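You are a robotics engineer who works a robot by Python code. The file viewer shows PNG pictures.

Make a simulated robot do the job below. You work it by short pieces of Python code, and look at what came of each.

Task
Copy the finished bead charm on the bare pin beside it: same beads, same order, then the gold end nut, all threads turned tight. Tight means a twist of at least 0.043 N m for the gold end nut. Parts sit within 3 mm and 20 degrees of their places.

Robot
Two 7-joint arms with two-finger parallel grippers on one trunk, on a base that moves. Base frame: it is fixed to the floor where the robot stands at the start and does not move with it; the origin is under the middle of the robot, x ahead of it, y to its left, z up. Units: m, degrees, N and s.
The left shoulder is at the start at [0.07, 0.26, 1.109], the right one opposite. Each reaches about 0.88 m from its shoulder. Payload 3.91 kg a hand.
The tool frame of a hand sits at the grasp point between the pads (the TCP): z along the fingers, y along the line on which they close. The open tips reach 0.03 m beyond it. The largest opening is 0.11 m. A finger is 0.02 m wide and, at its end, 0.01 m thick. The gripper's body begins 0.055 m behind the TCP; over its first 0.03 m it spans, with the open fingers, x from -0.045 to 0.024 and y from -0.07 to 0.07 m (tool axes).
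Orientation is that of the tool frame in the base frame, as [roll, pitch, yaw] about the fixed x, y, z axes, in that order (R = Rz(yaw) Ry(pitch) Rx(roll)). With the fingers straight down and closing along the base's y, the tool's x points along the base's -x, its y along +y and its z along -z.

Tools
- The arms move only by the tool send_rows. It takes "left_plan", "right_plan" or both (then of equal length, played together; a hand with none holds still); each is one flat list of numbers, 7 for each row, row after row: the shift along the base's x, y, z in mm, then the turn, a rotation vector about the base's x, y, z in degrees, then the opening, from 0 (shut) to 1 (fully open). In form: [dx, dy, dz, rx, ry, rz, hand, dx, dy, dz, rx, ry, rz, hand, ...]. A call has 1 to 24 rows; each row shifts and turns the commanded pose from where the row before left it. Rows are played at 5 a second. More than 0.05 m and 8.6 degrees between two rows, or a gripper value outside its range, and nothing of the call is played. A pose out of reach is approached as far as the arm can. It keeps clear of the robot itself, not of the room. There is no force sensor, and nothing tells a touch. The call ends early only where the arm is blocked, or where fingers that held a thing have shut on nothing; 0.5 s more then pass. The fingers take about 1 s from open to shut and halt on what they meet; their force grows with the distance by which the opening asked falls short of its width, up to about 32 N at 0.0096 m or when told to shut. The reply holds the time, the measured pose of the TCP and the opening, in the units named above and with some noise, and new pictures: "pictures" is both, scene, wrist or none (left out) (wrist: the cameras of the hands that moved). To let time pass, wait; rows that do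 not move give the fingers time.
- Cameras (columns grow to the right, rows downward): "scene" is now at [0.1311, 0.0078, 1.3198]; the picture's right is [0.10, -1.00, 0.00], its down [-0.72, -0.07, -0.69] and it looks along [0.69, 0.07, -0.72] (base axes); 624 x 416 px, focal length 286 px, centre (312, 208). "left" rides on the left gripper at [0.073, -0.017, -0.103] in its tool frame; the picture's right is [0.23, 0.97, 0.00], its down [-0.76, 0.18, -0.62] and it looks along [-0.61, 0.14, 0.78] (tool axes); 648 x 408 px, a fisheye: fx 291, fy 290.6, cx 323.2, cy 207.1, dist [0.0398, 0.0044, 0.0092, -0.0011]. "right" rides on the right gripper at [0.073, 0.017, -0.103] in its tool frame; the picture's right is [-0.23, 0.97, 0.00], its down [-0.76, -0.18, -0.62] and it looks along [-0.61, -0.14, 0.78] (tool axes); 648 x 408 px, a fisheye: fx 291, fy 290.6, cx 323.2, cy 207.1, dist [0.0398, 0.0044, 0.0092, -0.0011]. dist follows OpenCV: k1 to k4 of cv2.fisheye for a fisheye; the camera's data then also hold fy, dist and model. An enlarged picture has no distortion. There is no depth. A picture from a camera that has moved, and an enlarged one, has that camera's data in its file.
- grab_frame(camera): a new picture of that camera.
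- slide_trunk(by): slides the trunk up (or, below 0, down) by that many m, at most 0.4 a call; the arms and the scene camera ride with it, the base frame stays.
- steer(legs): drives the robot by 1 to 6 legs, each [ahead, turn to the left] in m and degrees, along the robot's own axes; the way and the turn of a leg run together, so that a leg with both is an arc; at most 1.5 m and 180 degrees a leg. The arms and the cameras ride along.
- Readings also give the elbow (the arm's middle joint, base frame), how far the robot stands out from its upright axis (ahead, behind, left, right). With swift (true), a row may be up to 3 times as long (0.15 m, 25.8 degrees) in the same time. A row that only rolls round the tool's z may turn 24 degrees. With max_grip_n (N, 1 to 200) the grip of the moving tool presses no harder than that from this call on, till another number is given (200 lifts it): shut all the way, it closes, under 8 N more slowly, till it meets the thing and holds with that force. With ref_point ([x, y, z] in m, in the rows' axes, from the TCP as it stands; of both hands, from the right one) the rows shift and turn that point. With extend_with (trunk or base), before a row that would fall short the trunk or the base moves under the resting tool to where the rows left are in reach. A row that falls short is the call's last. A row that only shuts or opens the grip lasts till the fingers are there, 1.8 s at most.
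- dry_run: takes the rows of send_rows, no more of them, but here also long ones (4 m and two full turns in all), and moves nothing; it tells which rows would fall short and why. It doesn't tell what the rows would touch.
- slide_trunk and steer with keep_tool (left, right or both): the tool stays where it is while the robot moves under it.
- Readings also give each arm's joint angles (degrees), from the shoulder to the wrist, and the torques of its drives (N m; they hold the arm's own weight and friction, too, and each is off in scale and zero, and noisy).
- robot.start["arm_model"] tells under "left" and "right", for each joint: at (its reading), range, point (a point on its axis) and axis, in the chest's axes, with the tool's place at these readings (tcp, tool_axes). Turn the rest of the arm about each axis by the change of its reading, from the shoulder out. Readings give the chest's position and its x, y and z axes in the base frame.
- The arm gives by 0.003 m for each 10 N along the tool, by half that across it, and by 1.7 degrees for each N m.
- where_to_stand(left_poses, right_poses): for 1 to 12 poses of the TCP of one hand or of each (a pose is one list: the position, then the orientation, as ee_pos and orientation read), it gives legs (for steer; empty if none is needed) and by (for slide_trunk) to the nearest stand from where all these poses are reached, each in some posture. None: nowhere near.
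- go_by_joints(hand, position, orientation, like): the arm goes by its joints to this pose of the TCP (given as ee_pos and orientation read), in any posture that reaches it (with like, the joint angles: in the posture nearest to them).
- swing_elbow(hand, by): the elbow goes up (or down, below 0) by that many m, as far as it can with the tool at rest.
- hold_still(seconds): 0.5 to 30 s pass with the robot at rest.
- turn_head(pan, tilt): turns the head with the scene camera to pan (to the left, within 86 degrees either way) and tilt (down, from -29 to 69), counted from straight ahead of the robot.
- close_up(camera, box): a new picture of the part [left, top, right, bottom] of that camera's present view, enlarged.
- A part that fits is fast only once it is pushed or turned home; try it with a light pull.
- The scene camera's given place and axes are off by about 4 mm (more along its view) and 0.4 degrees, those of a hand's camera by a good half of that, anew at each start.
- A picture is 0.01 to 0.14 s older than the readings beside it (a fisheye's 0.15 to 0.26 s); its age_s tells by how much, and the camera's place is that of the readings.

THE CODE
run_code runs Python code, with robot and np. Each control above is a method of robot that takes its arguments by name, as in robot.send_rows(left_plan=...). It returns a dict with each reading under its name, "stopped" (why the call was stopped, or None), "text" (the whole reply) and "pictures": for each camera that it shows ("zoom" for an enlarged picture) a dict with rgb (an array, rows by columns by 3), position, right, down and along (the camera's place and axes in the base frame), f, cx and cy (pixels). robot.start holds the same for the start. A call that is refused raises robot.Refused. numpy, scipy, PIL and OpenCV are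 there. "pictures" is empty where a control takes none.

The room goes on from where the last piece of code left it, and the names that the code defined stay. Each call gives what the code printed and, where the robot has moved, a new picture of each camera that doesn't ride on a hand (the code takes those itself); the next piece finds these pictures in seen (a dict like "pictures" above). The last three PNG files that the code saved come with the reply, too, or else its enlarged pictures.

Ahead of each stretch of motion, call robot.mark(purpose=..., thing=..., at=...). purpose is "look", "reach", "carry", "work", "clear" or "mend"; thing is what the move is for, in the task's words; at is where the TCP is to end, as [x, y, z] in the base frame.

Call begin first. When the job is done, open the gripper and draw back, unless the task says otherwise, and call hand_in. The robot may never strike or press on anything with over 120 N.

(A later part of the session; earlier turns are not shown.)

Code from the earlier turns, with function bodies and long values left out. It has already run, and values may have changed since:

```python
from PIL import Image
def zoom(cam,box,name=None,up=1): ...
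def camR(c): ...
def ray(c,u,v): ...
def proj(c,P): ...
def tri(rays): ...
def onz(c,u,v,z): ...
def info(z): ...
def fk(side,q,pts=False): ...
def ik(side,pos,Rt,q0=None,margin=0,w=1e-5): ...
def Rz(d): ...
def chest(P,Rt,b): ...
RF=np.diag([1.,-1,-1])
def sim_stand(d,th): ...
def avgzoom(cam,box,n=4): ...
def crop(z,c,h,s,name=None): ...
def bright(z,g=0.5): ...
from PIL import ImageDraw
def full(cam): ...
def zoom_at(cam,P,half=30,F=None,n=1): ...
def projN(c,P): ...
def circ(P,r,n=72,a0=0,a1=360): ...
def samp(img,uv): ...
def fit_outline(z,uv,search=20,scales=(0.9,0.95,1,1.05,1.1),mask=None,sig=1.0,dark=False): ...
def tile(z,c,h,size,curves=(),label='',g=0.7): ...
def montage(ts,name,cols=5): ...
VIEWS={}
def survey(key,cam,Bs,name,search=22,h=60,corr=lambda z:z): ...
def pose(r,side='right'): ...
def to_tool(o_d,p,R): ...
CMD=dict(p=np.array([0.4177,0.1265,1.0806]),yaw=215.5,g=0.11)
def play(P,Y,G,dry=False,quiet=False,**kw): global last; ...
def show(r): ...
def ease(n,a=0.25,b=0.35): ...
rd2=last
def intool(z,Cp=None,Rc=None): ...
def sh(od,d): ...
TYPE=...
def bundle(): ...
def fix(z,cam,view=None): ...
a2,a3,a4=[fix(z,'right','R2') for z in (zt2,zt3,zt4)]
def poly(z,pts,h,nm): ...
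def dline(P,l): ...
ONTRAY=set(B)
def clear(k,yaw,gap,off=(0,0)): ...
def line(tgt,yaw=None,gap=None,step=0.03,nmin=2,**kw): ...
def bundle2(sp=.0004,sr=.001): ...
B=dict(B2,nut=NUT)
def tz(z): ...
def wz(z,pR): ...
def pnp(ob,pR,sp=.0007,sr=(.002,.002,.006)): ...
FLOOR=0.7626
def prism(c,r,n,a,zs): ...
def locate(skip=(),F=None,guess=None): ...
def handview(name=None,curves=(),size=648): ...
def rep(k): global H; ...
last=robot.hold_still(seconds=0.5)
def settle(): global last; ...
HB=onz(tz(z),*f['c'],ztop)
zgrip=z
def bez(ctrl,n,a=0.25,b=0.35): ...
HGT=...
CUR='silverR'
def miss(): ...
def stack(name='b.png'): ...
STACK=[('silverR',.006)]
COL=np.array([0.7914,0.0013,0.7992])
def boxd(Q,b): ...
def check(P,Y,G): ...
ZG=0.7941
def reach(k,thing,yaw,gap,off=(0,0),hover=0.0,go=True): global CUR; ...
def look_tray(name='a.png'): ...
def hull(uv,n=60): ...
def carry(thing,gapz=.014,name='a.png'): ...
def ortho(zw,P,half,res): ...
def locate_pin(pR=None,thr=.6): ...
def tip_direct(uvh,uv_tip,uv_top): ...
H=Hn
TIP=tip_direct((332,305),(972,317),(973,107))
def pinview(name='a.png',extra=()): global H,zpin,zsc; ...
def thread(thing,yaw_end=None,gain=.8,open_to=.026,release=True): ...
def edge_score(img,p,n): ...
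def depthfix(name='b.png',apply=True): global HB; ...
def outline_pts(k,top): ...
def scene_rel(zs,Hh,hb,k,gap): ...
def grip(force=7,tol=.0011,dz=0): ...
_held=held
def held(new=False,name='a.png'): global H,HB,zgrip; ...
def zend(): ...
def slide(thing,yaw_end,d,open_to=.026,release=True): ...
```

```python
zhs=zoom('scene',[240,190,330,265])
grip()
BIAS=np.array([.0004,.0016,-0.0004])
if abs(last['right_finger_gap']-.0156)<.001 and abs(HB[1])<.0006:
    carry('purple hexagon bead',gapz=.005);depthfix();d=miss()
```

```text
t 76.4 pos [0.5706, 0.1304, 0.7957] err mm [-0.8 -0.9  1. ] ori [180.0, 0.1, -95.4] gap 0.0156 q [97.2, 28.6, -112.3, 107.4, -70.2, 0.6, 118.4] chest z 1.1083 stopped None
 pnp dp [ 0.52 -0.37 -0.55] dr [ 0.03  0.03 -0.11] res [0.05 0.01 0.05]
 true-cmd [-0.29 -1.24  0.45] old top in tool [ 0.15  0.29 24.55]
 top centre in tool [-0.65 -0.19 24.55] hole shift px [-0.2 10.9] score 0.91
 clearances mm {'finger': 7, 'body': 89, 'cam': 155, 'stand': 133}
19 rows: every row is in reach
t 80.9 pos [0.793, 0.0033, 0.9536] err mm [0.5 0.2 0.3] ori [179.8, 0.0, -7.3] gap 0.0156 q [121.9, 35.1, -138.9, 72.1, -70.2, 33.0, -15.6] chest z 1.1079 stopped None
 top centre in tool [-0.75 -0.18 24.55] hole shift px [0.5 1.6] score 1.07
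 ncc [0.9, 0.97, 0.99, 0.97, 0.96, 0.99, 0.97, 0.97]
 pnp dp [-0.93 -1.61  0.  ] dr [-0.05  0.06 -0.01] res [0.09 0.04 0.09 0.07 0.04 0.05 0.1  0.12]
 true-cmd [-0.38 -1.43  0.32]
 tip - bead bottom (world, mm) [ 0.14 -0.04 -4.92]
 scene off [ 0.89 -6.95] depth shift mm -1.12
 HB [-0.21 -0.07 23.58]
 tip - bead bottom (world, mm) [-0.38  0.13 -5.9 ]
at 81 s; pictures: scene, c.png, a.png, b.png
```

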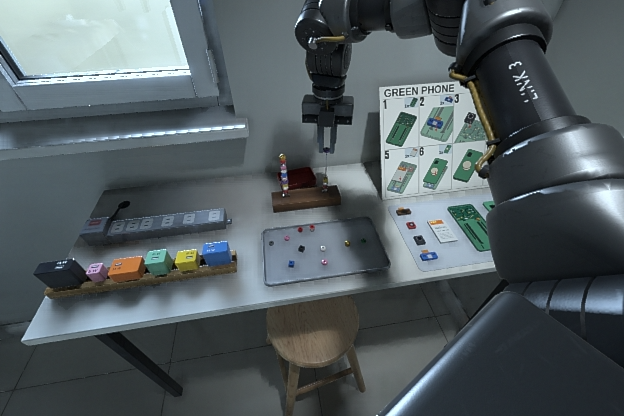

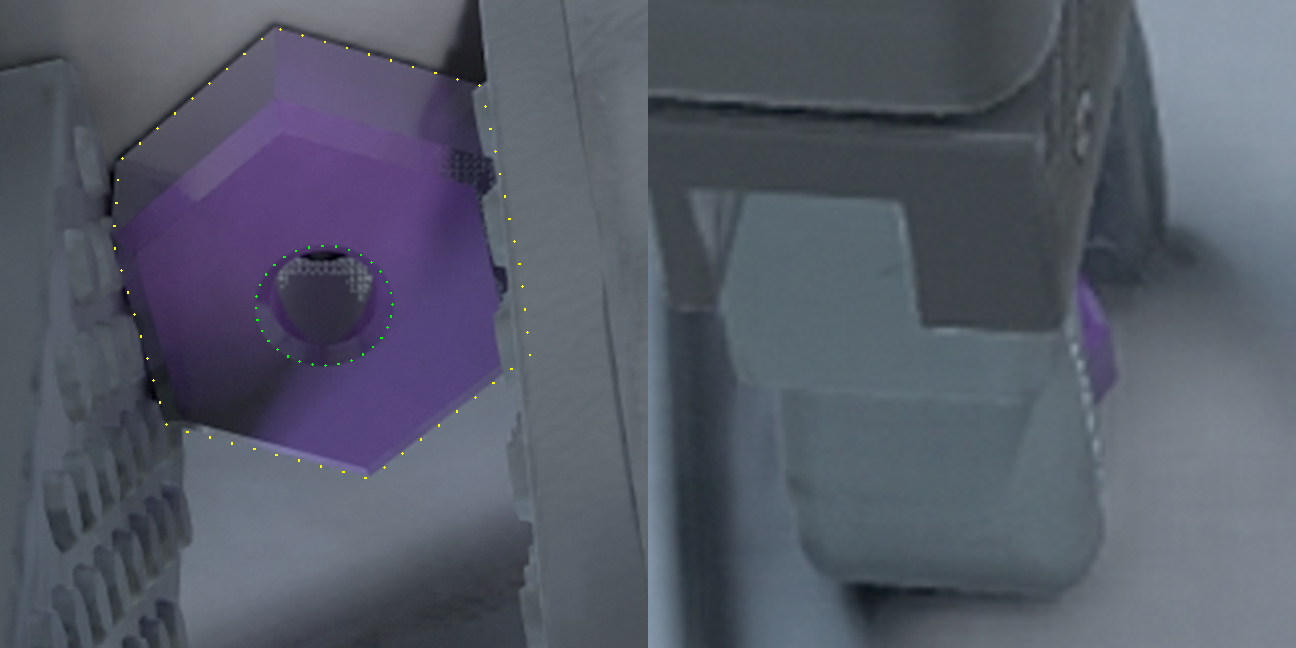

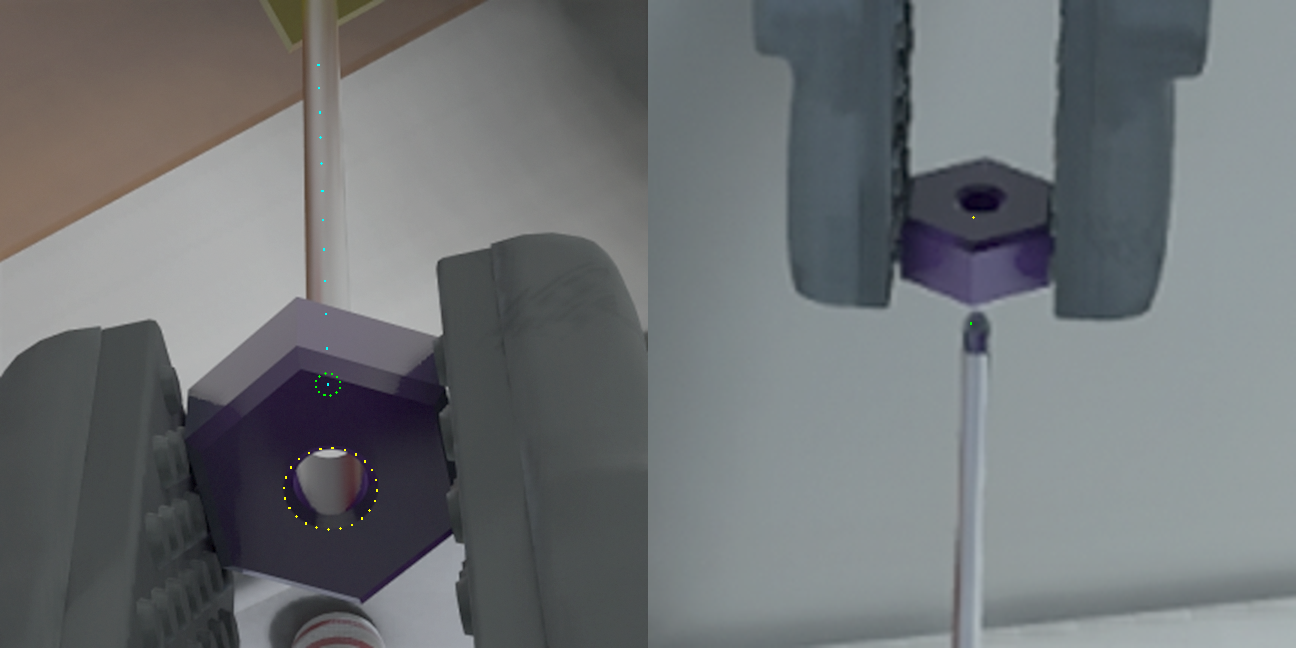

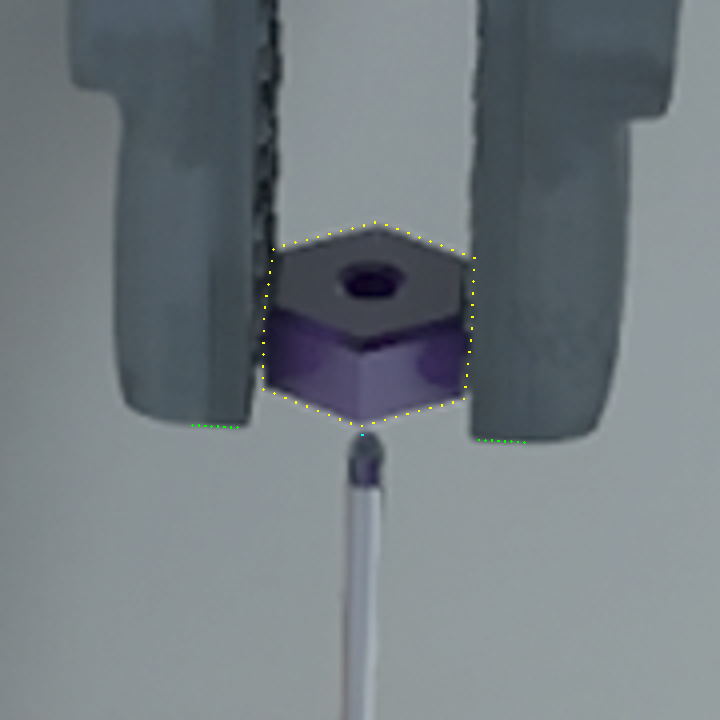

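```python
def thread(thing,yaw_end=None,gain=.8,open_to=.026,release=True,ff=(0,.0003)):
    d=TIP-(H[0]+H[1]@(HB+[0,0,HGT[CUR]]));p=CMD['p']+np.r_[gain*d[:2]+ff,0];gz=-d[2];hb0=HB.copy()
    ds=[x for x in (gz-.0025,gz-.0003,gz+.0016,gz+.0038) if p[2]-x>=zend()-.0006]
    play([p-[0,0,max(x,.0003)] for x in ds],[CMD['yaw']]*len(ds),[0]*len(ds),quiet=True);settle();held(False,None);pinview('a.png');d=miss()
    if np.linalg.norm(HB-hb0)>.0004 or np.linalg.norm(d[:2])>.0013: print('CHECK: shifted');return
    slide(thing,yaw_end,d,open_to,release)
thread('purple hexagon bead',yaw_end=-21.2,open_to=.028)
```

```text
t 82.8 pos [0.7914, 0.0015, 0.9442] err mm [-0.7 -2.   0.6] ori [179.9, -0.1, -7.3] gap 0.0156 q [119.6, 36.4, -134.9, 71.7, -72.5, 30.2, -16.6] chest z 1.1079 stopped None
 top centre in tool [-0.05 -0.06 23.58] hole shift px [-0.4 -1.9] score 0.95
 ncc [0.89, 0.97, 0.98, 0.96, 0.97, 0.97, 0.94, 0.96]
 pnp dp [ 0.61 -0.01 -0.47] dr [-0.09  0.15 -0.03] res [0.15 0.05 0.06 0.01 0.08 0.07 0.05 0.12]
 true-cmd [-0.14 -2.02  0.15]
 tip - bead bottom (world, mm) [-0.5   0.33  3.97]
t 85.6 pos [0.793, 0.0042, 0.8764] err mm [ 1.1  0.5 -0.6] ori [179.9, 0.2, -21.4] gap 0.0283 q [111.1, 38.6, -130.5, 71.9, -69.2, 24.0, -1.2] chest z 1.1079 stopped None
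at 86 s; pictures: scene, a.png, b.png
```

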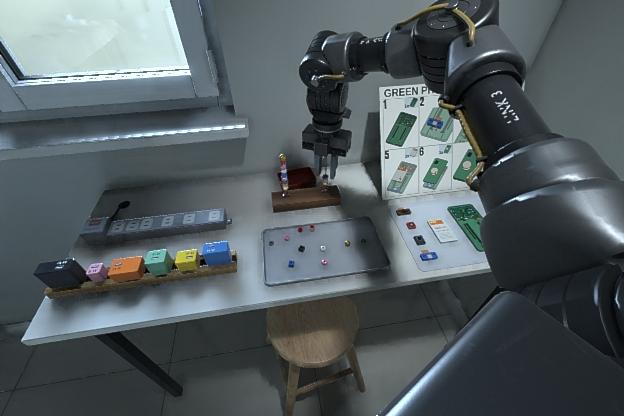

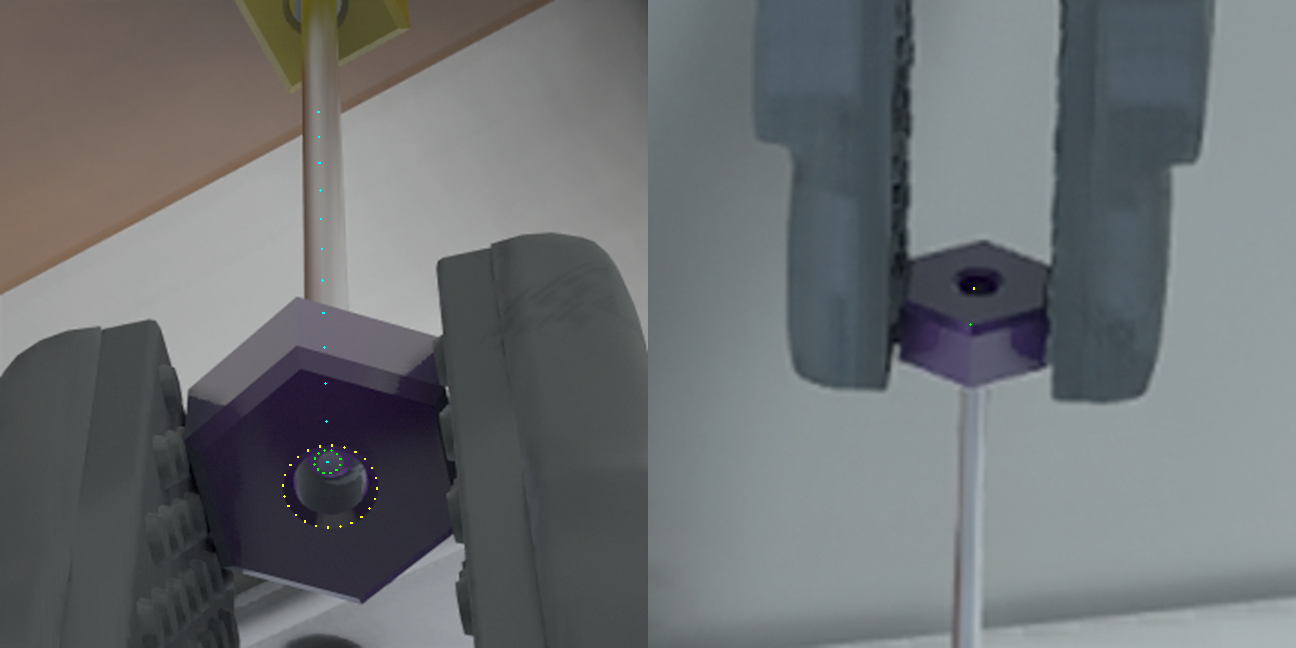

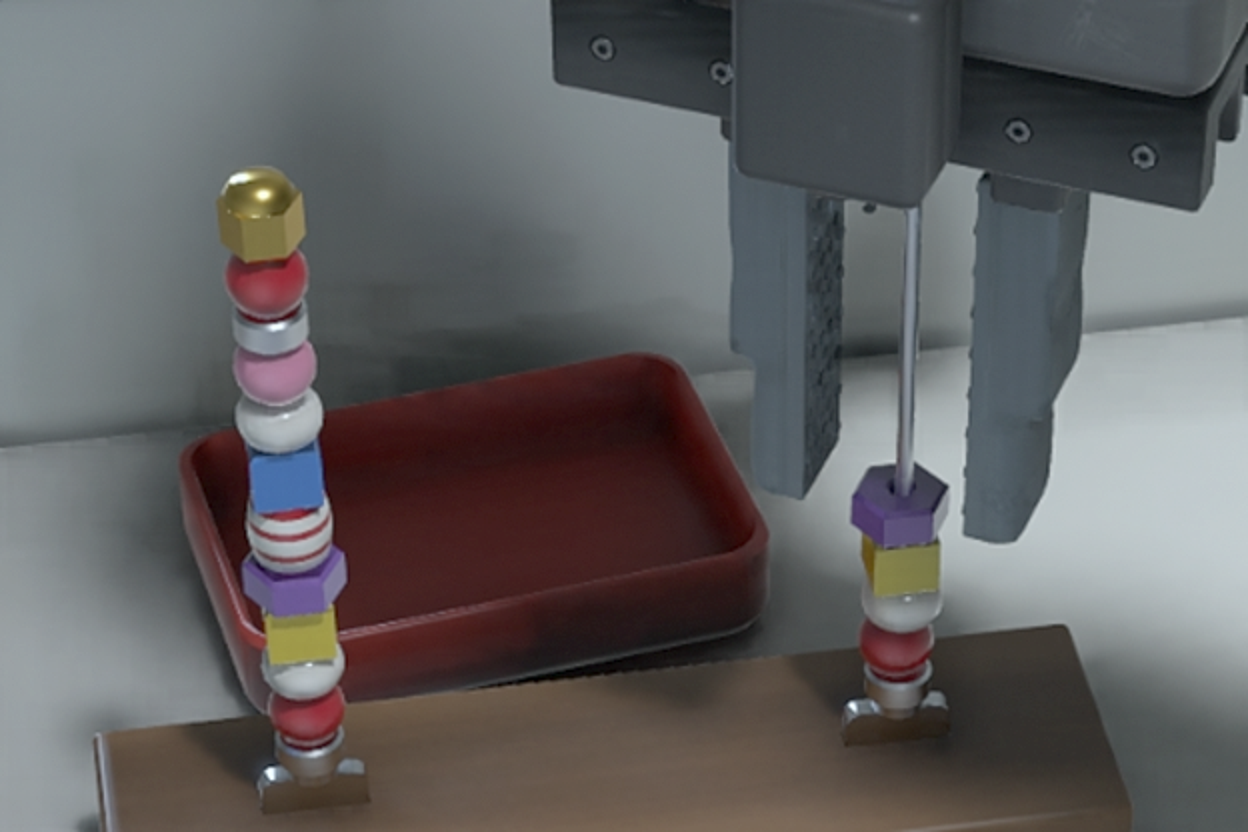

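```python
reach('striped','striped barrel bead',13,0.021,off=(-0.0003,0.0001),hover=.018)
```

```text
clearances mm {'finger': 6, 'body': 14, 'cam': 27, 'stand': 57}
[[ 0.3561 -0.0568 23.0286]
 [ 0.0263 -0.004  10.2373]
 [ 0.0004 -0.0001  2.5593]
 [ 0.      0.      0.    ]]
11 rows: every row is in reach
t 88.6 pos [0.6724, 0.0415, 0.8126] err mm [-1.7  0.3  0.5] ori [-179.7, 0.2, 13.0] gap 0.0226 q [106.4, 40.9, -125.1, 100.3, -63.9, 8.2, -10.1] chest z 1.1093 stopped None
[0.6724 0.0415 0.8126] true-cmd [-1.75  0.27  0.5 ] bead in tool [ 1.59  1.63 36.62]
at 89 s; pictures: scene, a.png
```

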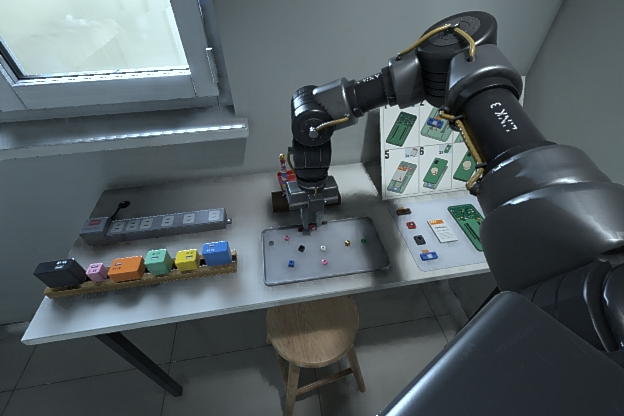

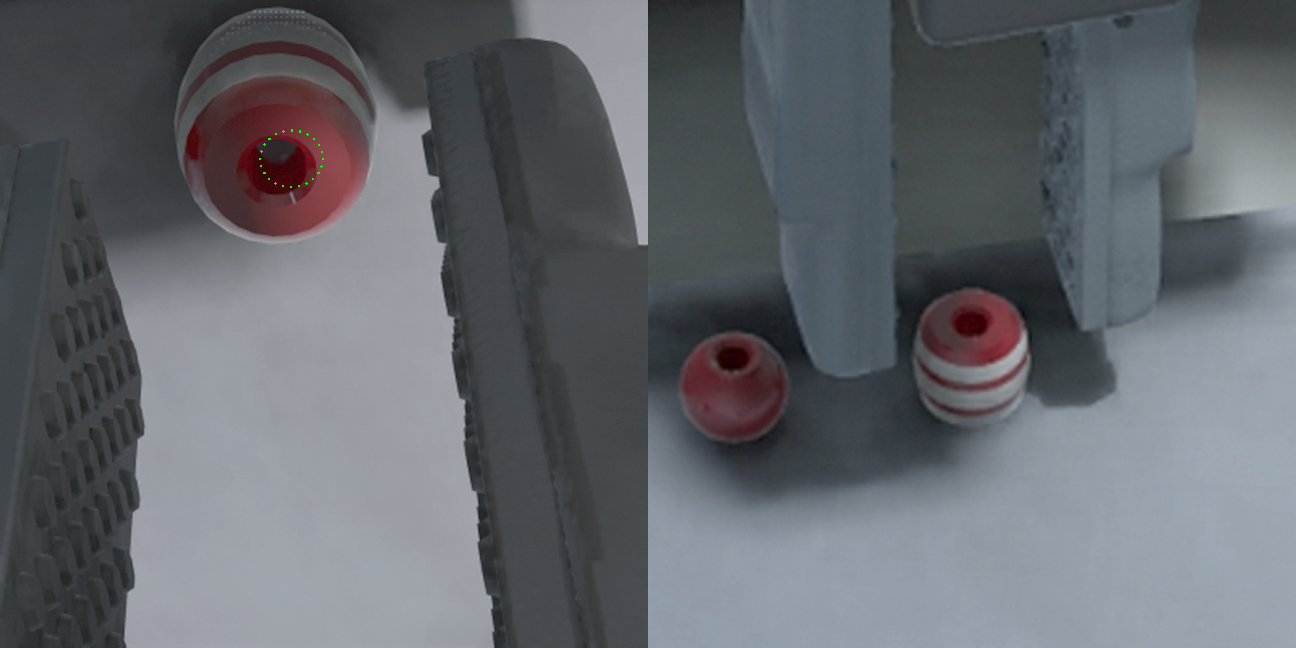

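```python
def locate(skip=(),F=None,guess=None,thr=1.45,dbg=None):
    F=F or full('right');pR=guess or pose(last);ob=[];ts=[];sc={}
    for k in sorted(ONTRAY):
        if k=='nut' or k in skip: continue
        u,v=proj(wz(F,pR),B[k])
        if not(40<u<610 and 12<v<275-(u-135)*.16-6): continue
        z=zoom_at('right',B[k],34,wz(F,pR))
        if k.startswith('silver'):
            Pk=B[k]+[0,0,.0005];f=fit_outline(z,projN(wz(z,pR),circ(Pk,.0028,48)),30,scales=(1.0,));f['score']=0
        else: Pk=B[k];f=fit_outline(z,projN(wz(z,pR),circ(Pk,.0022,48)),30,scales=(1.0,),dark=True)
        sc[k]=round(float(f['score']),1);ts.append(tile(z,f['c'],130,256,[f['uv'][::2]],f"{k} {f['score']:.2f}"))
        if f['score']>thr: ob.append((Pk,z,f['c']))
    if dbg: montage(ts,dbg)
    print(' ',sc)
    return pnp(ob,pR) if len(ob)>=1 else pR
H=locate(dbg='a.png');print((H[0]-CMD['p'])*1000,[(k,(H[1].T@(B[k]-H[0])*1000).round(2)) for k in('striped','redL')])
z,t=handview();print(onz(tz(z),277,165,.0366)*1000)
```

```text
{'black': 0.5, 'pink': 2.5, 'redL': 1.1, 'silverL': 0.0, 'striped': 1.3, 'whiteA': 0.7}
 pnp dp [ 0.17 -0.35 -0.28] dr [-0.01 -0.01 -0.  ] res [0.01]
[-1.5765 -0.0796  0.2227] [('striped', array([ 1.5 ,  1.24, 36.35])), ('redL', array([  5.  , -29.22,  38.32]))]
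[ 1.4005  0.523  36.6   ]
at 89 s; pictures: a.png
```

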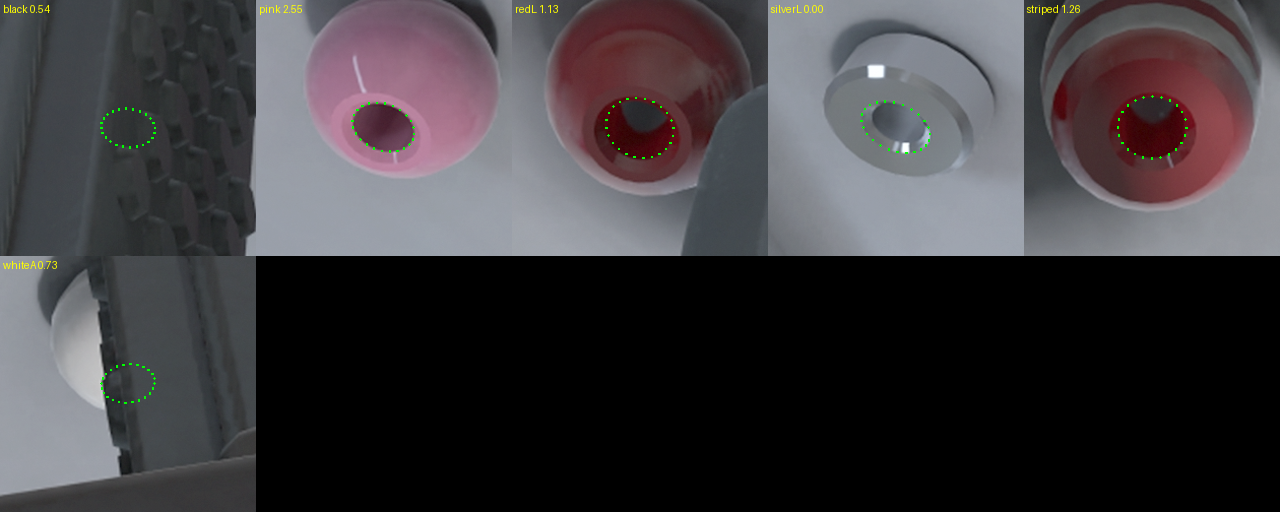

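```python
p=CMD['p']+[.0006,-.0019,0];z0=p[2];z1=0.7958
play([np.r_[p[:2],z0+(z1-z0)*s] for s in (.1,.35,.7,.92,1)],[13]*5,[CMD['g']]*5,quiet=True);settle()
H=locate(thr=1.0,dbg='b.png');print((H[0]-CMD['p'])*1000,[(k,(H[1].T@(B[k]-H[0])*1000).round(2)) for k in('striped','redL')])
z,t=handview(curves=[(circ(B[CUR],.0022,24)-H[0])@H[1]])
zs=zoom_at('scene',B[CUR],26);montage([t,tile(zs,proj(fix(zs,'scene'),B[CUR]),130,648)],'a.png')
```

```text
t 90.4 pos [0.6738, 0.0389, 0.7972] err mm [-0.9 -0.4  1.4] ori [-179.7, 0.2, 13.0] gap 0.0226 q [104.3, 41.1, -125.4, 99.5, -62.6, 6.7, -10.9] chest z 1.1093 stopped None
  {'pink': 2.5, 'redL': 1.3, 'silverL': 0.0, 'striped': 0.8}
 pnp dp [ 0.53 -1.25 -0.86] dr [-0.03 -0.01 -0.11] res [0.03 0.02]
[-0.4219 -1.6779  0.5393] [('striped', array([ 0.51, -2.65, 20.39])), ('redL', array([  3.96, -33.12,  22.35]))]
at 90 s; pictures: scene, b.png, a.png
```

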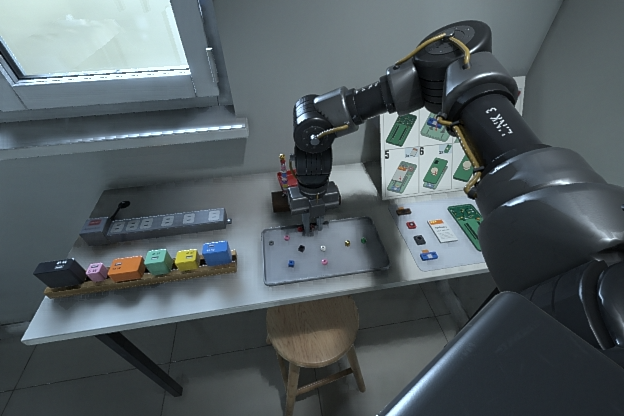

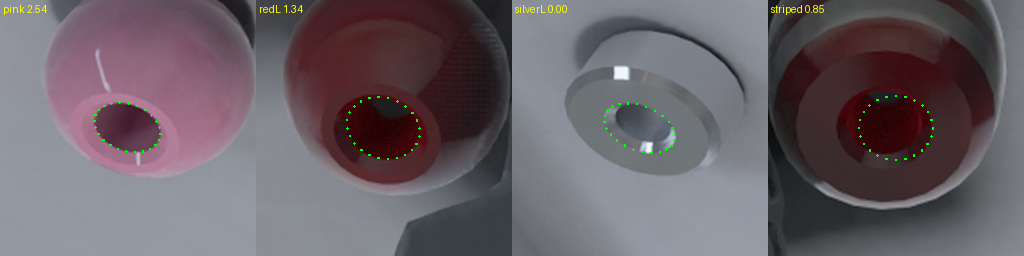

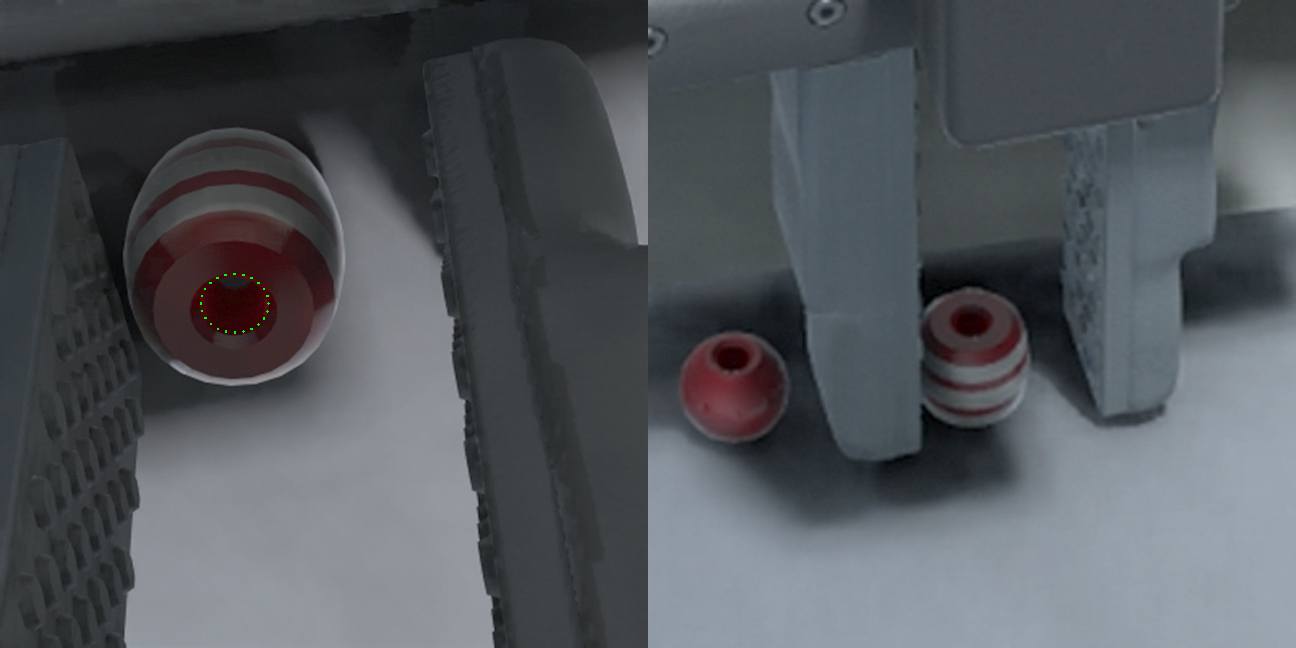

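```python
p=CMD['p']+[-.0003,.0019,-.0005]
play([p,p],[13]*2,[0,0],max_grip_n=7,quiet=True);settle()
locate.__defaults__=((),None,None,1.1,None)
held(True,'c.png')
```

```text
t 91.7 pos [0.6732, 0.0382, 0.7955] err mm [-1.2 -3.   0.2] ori [-179.7, 0.0, 12.9] gap 0.0147 q [104.1, 40.9, -125.3, 99.5, -62.6, 6.4, -10.6] chest z 1.1093 stopped None
  {'pink': 2.5, 'redL': 1.3, 'silverL': 0.0}
 pnp dp [ 0.84  1.24 -0.2 ] dr [ 0.01 -0.01 -0.16] res [0.01 0.03]
 true-cmd [-0.41 -1.79  0.  ] old top in tool [ 0.32 -0.85 18.71]
 top centre in tool [ 0.78  0.03 18.71] outline shift [-1.  -5.9] score 1.35 hole shift px [-0.9  4.7]
at 92 s; pictures: scene, c.png
```

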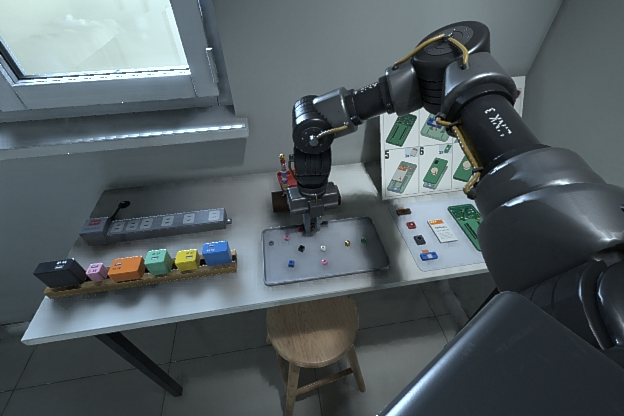

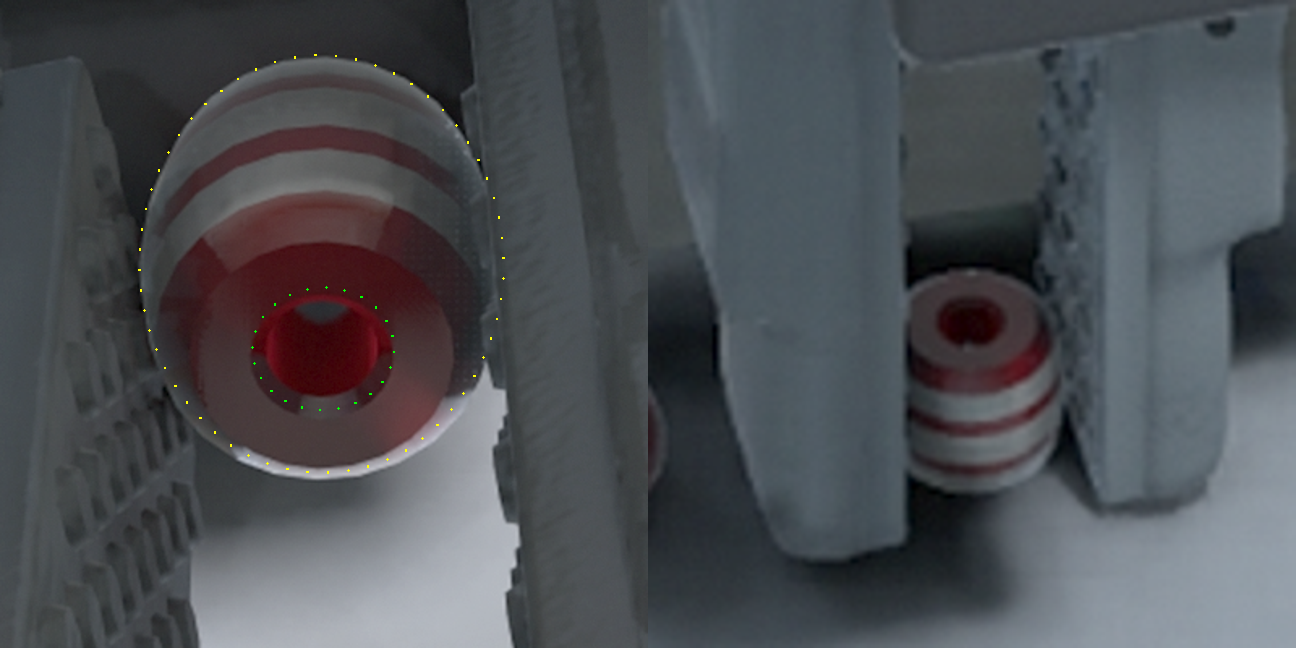

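```python
_op2=outline_pts
def outline_pts(k,top):
    if TYPE.get(k)==2: return np.vstack([circ(top+[0,0,z],r,48) for r,z in ((.0053,0),(.0065,.0012),(.0072,.004),(.0074,.007),(.0072,.010),(.0065,.0128),(.0053,.014))])
    return _op2(k,top)
held(False,'c.png')
carry('striped barrel bead',gapz=.005);depthfix();d=miss()
```

```text
top centre in tool [ 0.51 -0.09 18.71] outline shift [-0.9  3.9] score 1.48 hole shift px [0.  0.9]
 clearances mm {'finger': 7, 'body': 69, 'cam': 21, 'stand': 71}
14 rows: every row is in reach
t 95.3 pos [0.7902, 0.0023, 0.9555] err mm [-1.1 -1.   2.1] ori [-180.0, -0.1, -7.1] gap 0.0147 q [119.8, 36.8, -133.0, 71.1, -74.9, 29.8, -18.1] chest z 1.1091 stopped None
 top centre in tool [ 0.49 -0.11 18.71] outline shift [-0.1  0.3] score 1.18 hole shift px [0.1 1.4]
 ncc [0.91, 0.97, 0.98, 0.97, 0.96, 0.98, 0.97, 0.97]
 pnp dp [ 1.05 -1.   -1.75] dr [-0.03  0.15 -0.04] res [0.08 0.01 0.06 0.07 0.04 0.01 0.1  0.1 ]
 true-cmd [-0.07 -2.05  0.31]
 tip - bead bottom (world, mm) [-0.28  0.46 -4.91]
 scene off [ 1.4  -2.69] depth shift mm 0.19
 HB [ 0.4  -0.13 18.87]
 tip - bead bottom (world, mm) [-0.2   0.43 -4.75]
at 95 s; pictures: scene, c.png, a.png, b.png
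```

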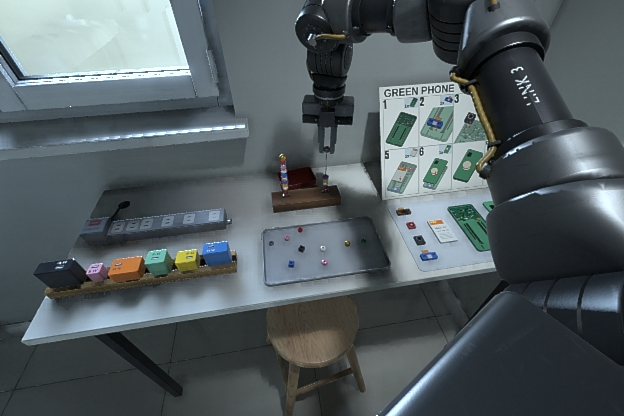

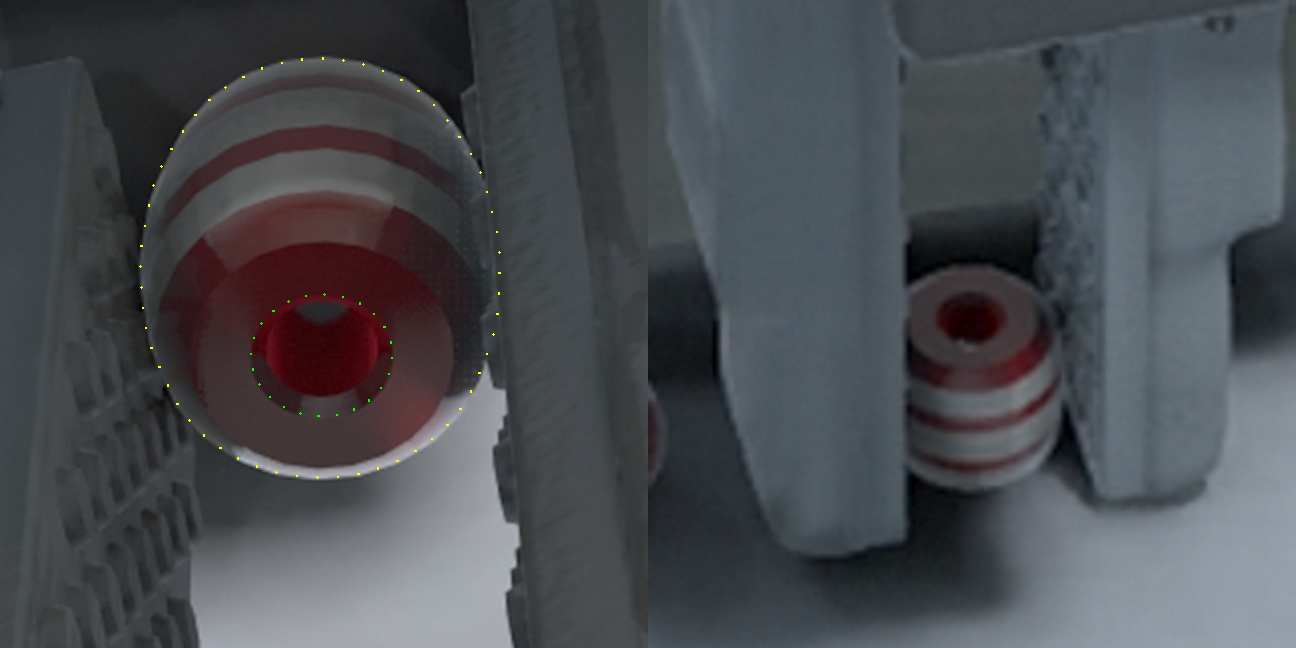

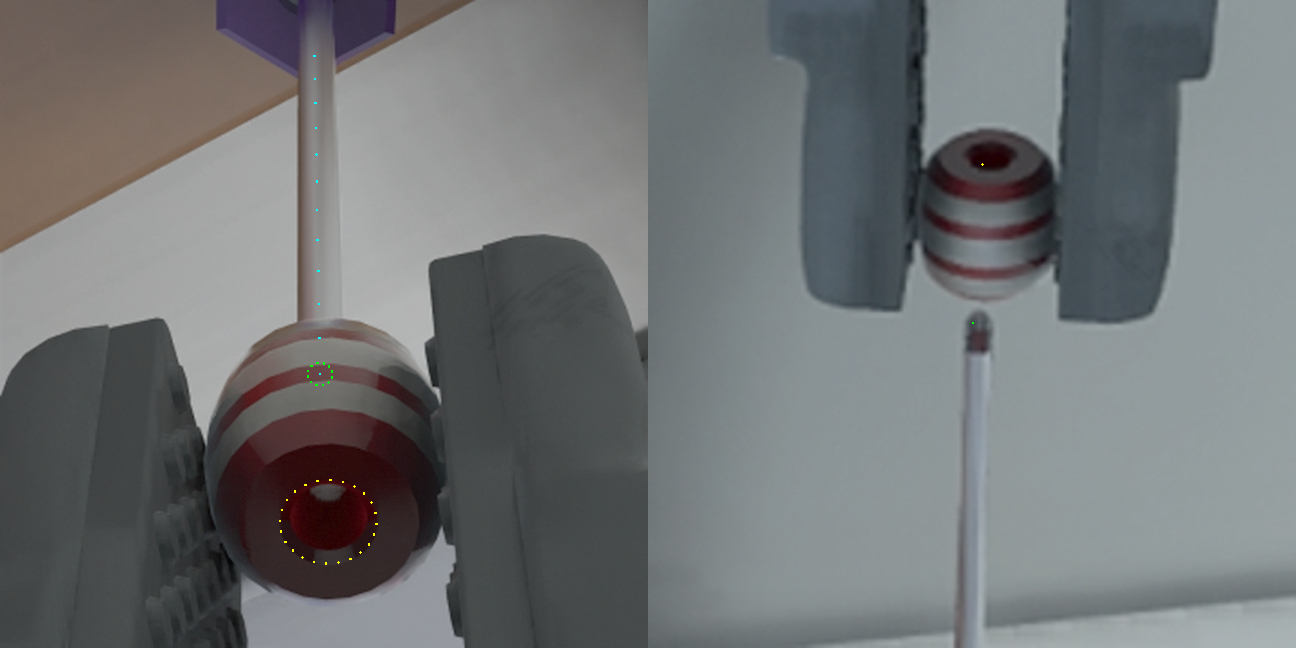

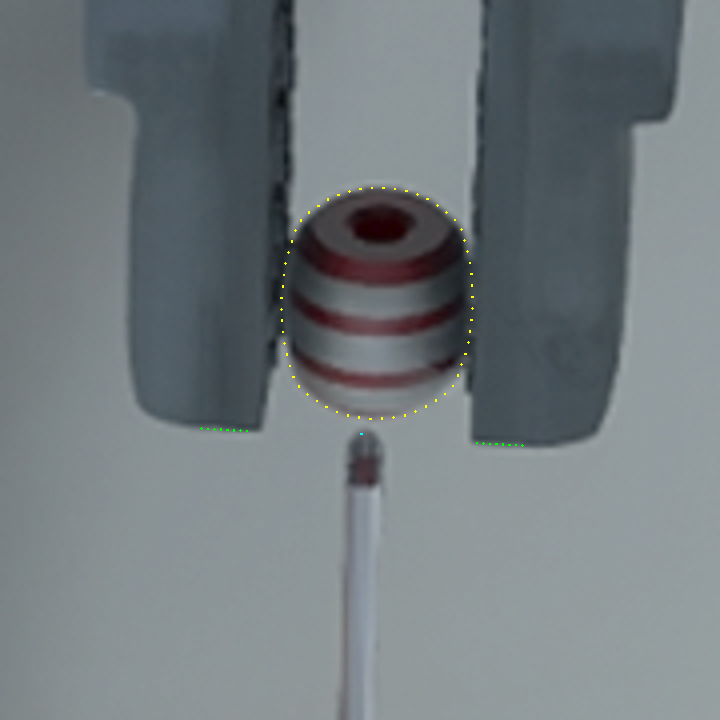

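```python
def stack(name='b.png'):
    z=avgzoom('scene',[268,143,346,199],2);im=bright(z,.7).resize((1248,832),Image.BICUBIC);D=ImageDraw.Draw(im);s=fix(z,'scene')
    top=COL[2]+sum(h for _,h in STACK)
    for P in (np.r_[TIP[:2],top],TIP):
        q=(proj(s,P)+[1.5,-2.3])*2;D.line([q[0]-60,q[1],q[0]-45,q[1]],fill='lime');D.line([q[0]+45,q[1],q[0]+60,q[1]],fill='lime');D.ellipse([q[0]-1.5,q[1]-1.5,q[0]+1.5,q[1]+1.5],fill='lime')
    im.save(name);return z
stack();print(zend())
```

```text
0.8805711229793106
at 95 s; pictures: b.png
```

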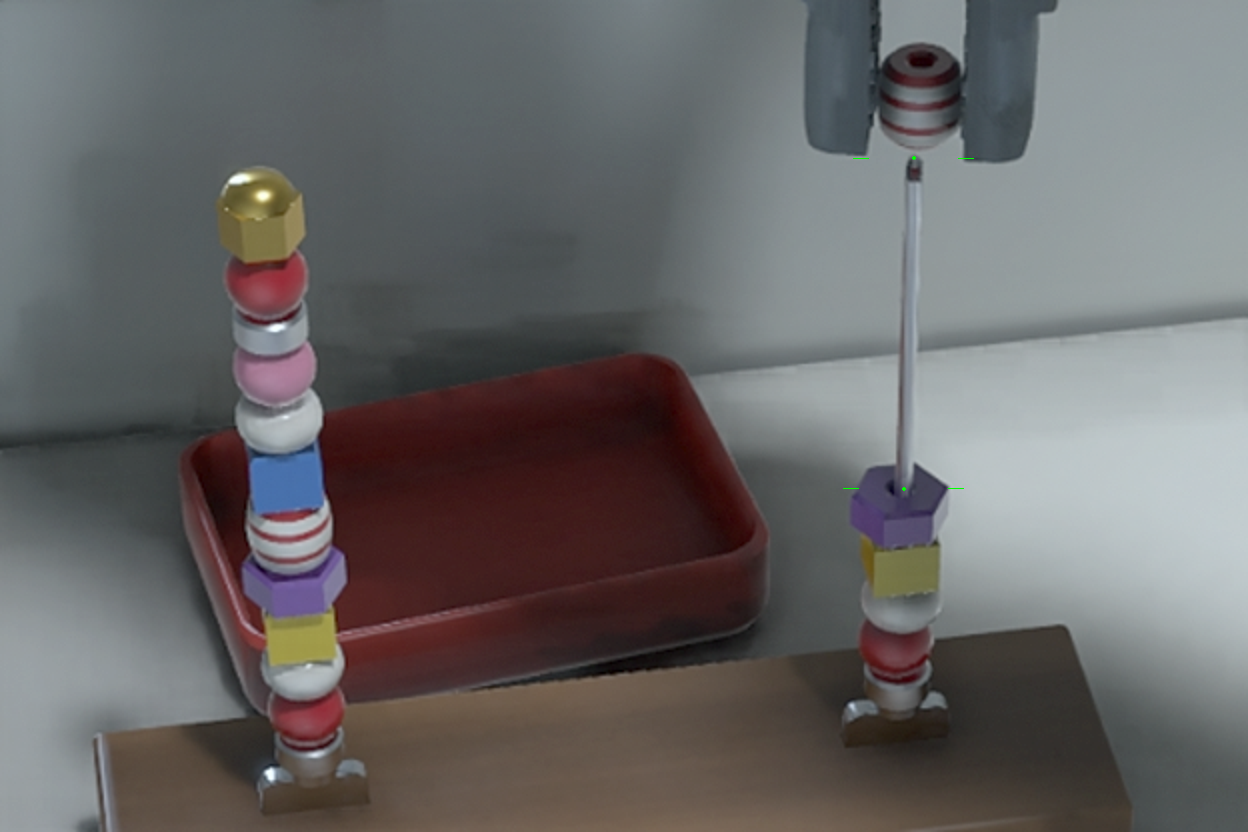

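```python
thread('striped barrel bead',open_to=.030,ff=(0,.0001))
```

```text
t 97.0 pos [0.7905, 0.0026, 0.9462] err mm [-0.7 -1.2  1.3] ori [-180.0, 0.0, -7.1] gap 0.0147 q [118.9, 37.0, -132.7, 71.4, -74.2, 29.1, -17.6] chest z 1.1091 stopped None
 top centre in tool [ 0.45 -0.13 18.87] outline shift [-0.2 -0.7] score 1.15 hole shift px [0.3 1.5]
 ncc [0.92, 0.96, 0.98, 0.97, 0.97, 0.98, 0.94, 0.97]
 pnp dp [ 0.68 -0.42 -0.44] dr [-0.02  0.05 -0.06] res [0.06 0.05 0.06 0.01 0.04 0.03 0.04 0.09]
 true-cmd [ 0.02 -1.61  0.87]
 tip - bead bottom (world, mm) [-0.18 -0.46  3.24]
t 99.6 pos [0.7911, 0.0007, 0.8805] err mm [ 0.  -2.9 -0.1] ori [-180.0, 0.0, -7.1] gap 0.0305 q [111.9, 38.8, -131.0, 72.9, -68.9, 23.8, -15.0] chest z 1.1091 stopped None
at 100 s; pictures: scene, a.png, b.png
```

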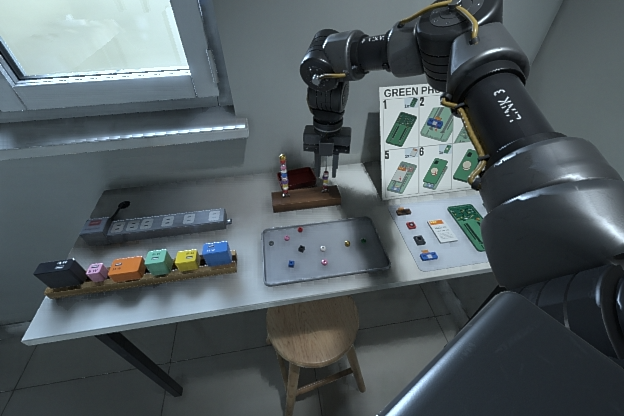

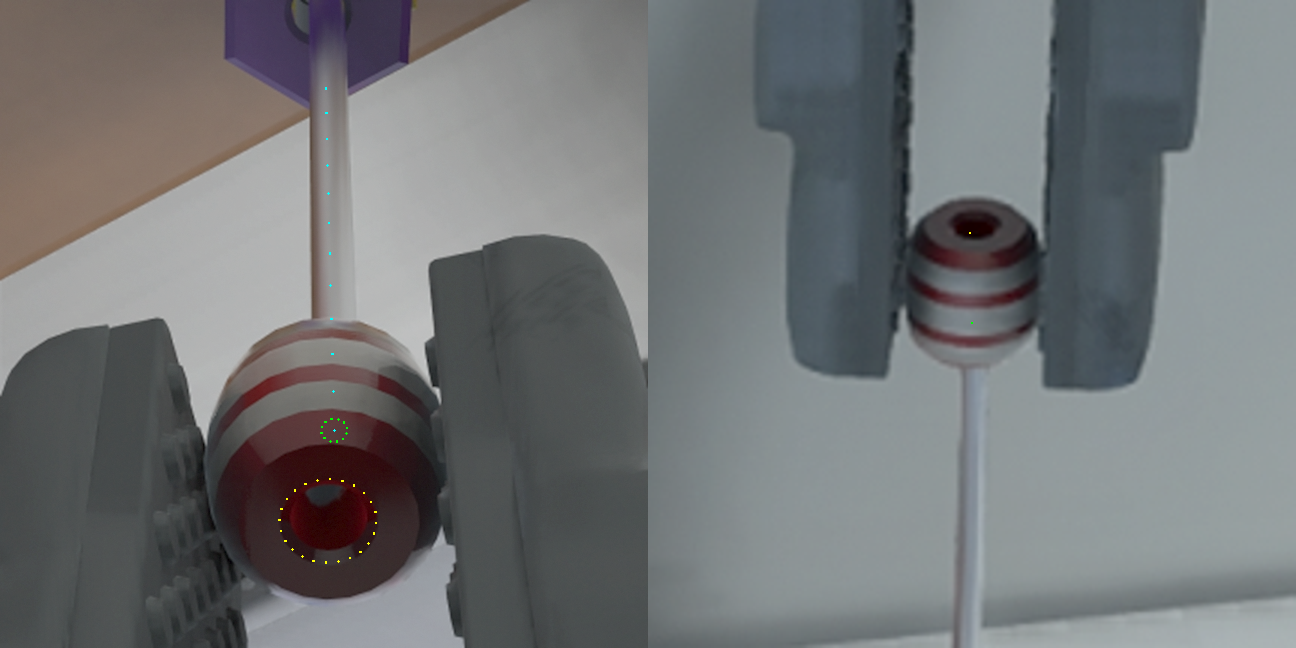

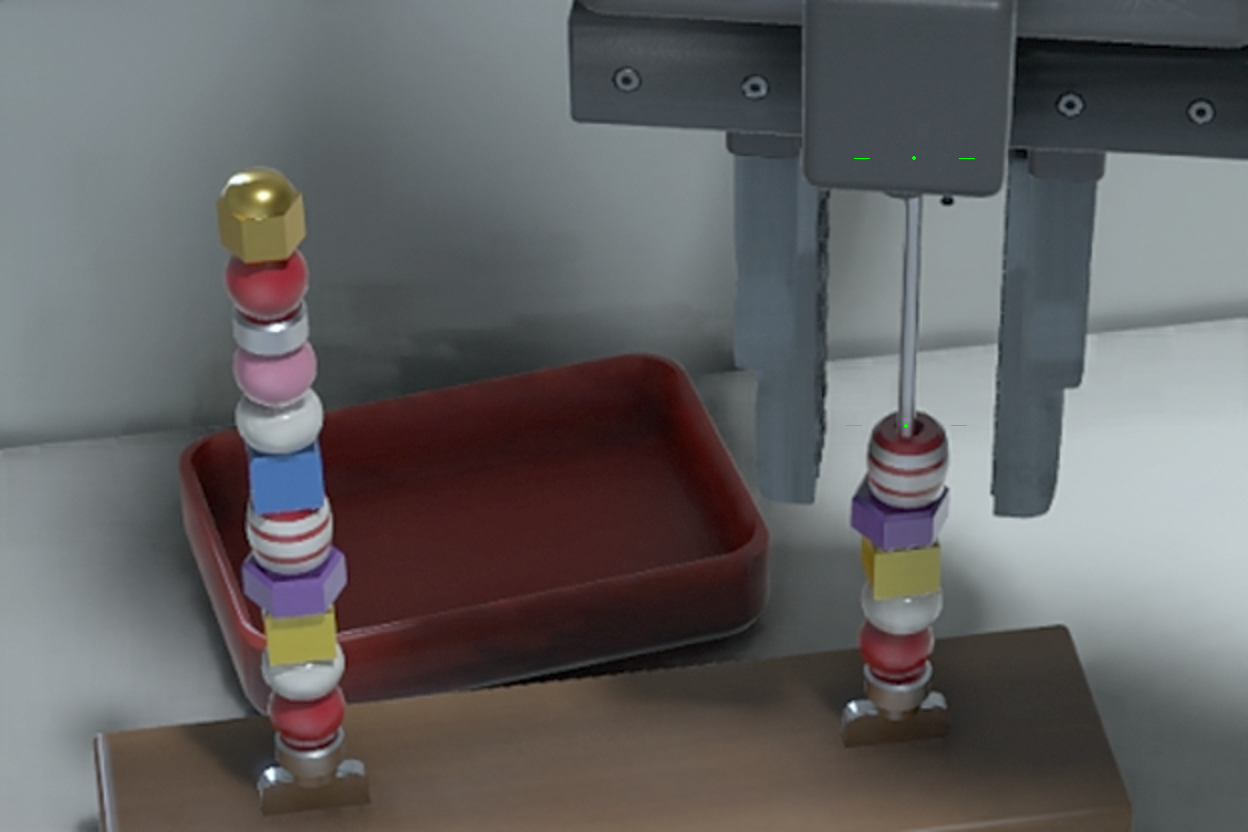

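```python
z,f=VIEWS['R2']['obs']['blue'];w=wz(z,pose(rd2));c=np.round(f['c']);px=lambda u,v:(np.array([u-512,v-512])*200/256+c-100)*2
poly(w,[px(581,572),px(708,597),px(700,703),px(574,678)],.7741,'blue')
def reach(k,thing,yaw,gap,off=(0,0),hover=0.0,go=True):
    global CUR
    CUR=k;p=CMD['p'].copy();tgt=np.r_[B[k][:2]+off+[.0003,.0007],ZG+hover];back=-Rz(CMD['yaw'])[:,0]
    ctrl=[p,p+back*.035+[0,0,.012],p+back*.065+[0,0,.012],p+back*.09+[0,0,.004],np.r_[tgt[:2],max(p[2]-.01,.88)],np.r_[tgt[:2],tgt[2]+.05],tgt]
    L=np.linalg.norm(np.diff(bez(ctrl,40)[0],axis=0),axis=1).sum()
    n=int(max(np.ceil(1.5*L/.03),abs(yaw-CMD['yaw'])/7+7));P,s=bez(ctrl,n,.25,.42)
    i0=int(np.argmax(np.linalg.norm(P-p,axis=1)>.03))
    Y=np.interp(np.arange(n),[i0-1,n-4],[CMD['yaw'],yaw]);G=[CMD['g']]*(i0+2)+[gap]*(n-i0-2)
    ok=check(P,Y,G)>.0035
    if ok and go and 'every row' in play(P,Y,G,dry=True):
        robot.mark(purpose='reach',thing=thing,at=[float(tgt[0]),float(tgt[1]),ZG])
        play(P,Y,G,quiet=True);settle();look_tray()
reach('blue','blue cube bead',-7.5,0.030,off=(0.0002,0.0008),hover=.0008)
```

```text
blue [0.567  0.0902 0.7741] corner r 0.00847 flats 0.01198 corner dir 37.1
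 clearances mm {'finger': 4, 'body': 18, 'cam': 64, 'stand': 61}
15 rows: every row is in reach
t 103.4 pos [0.5655, 0.0901, 0.7947] err mm [-1.7 -1.1 -0.2] ori [180.0, -0.2, -7.7] gap 0.0305 q [102.5, 32.2, -120.9, 115.4, -63.9, -0.6, 33.3] chest z 1.1082 stopped None
  {'black': 1.0, 'blue': 1.6, 'pink': 2.1, 'pinkR': 2.6, 'silverL': 0.0, 'whiteA': 3.0}
 pnp dp [ 0.36 -0.29 -0.45] dr [-0.02 -0.01 -0.08] res [0.06 0.04 0.01 0.03]
[0.5659 0.0898 0.7943] true-cmd [-1.32 -1.39 -0.65] bead in tool [ 0.76 -0.01 20.13]
at 103 s; pictures: scene, a.png
```

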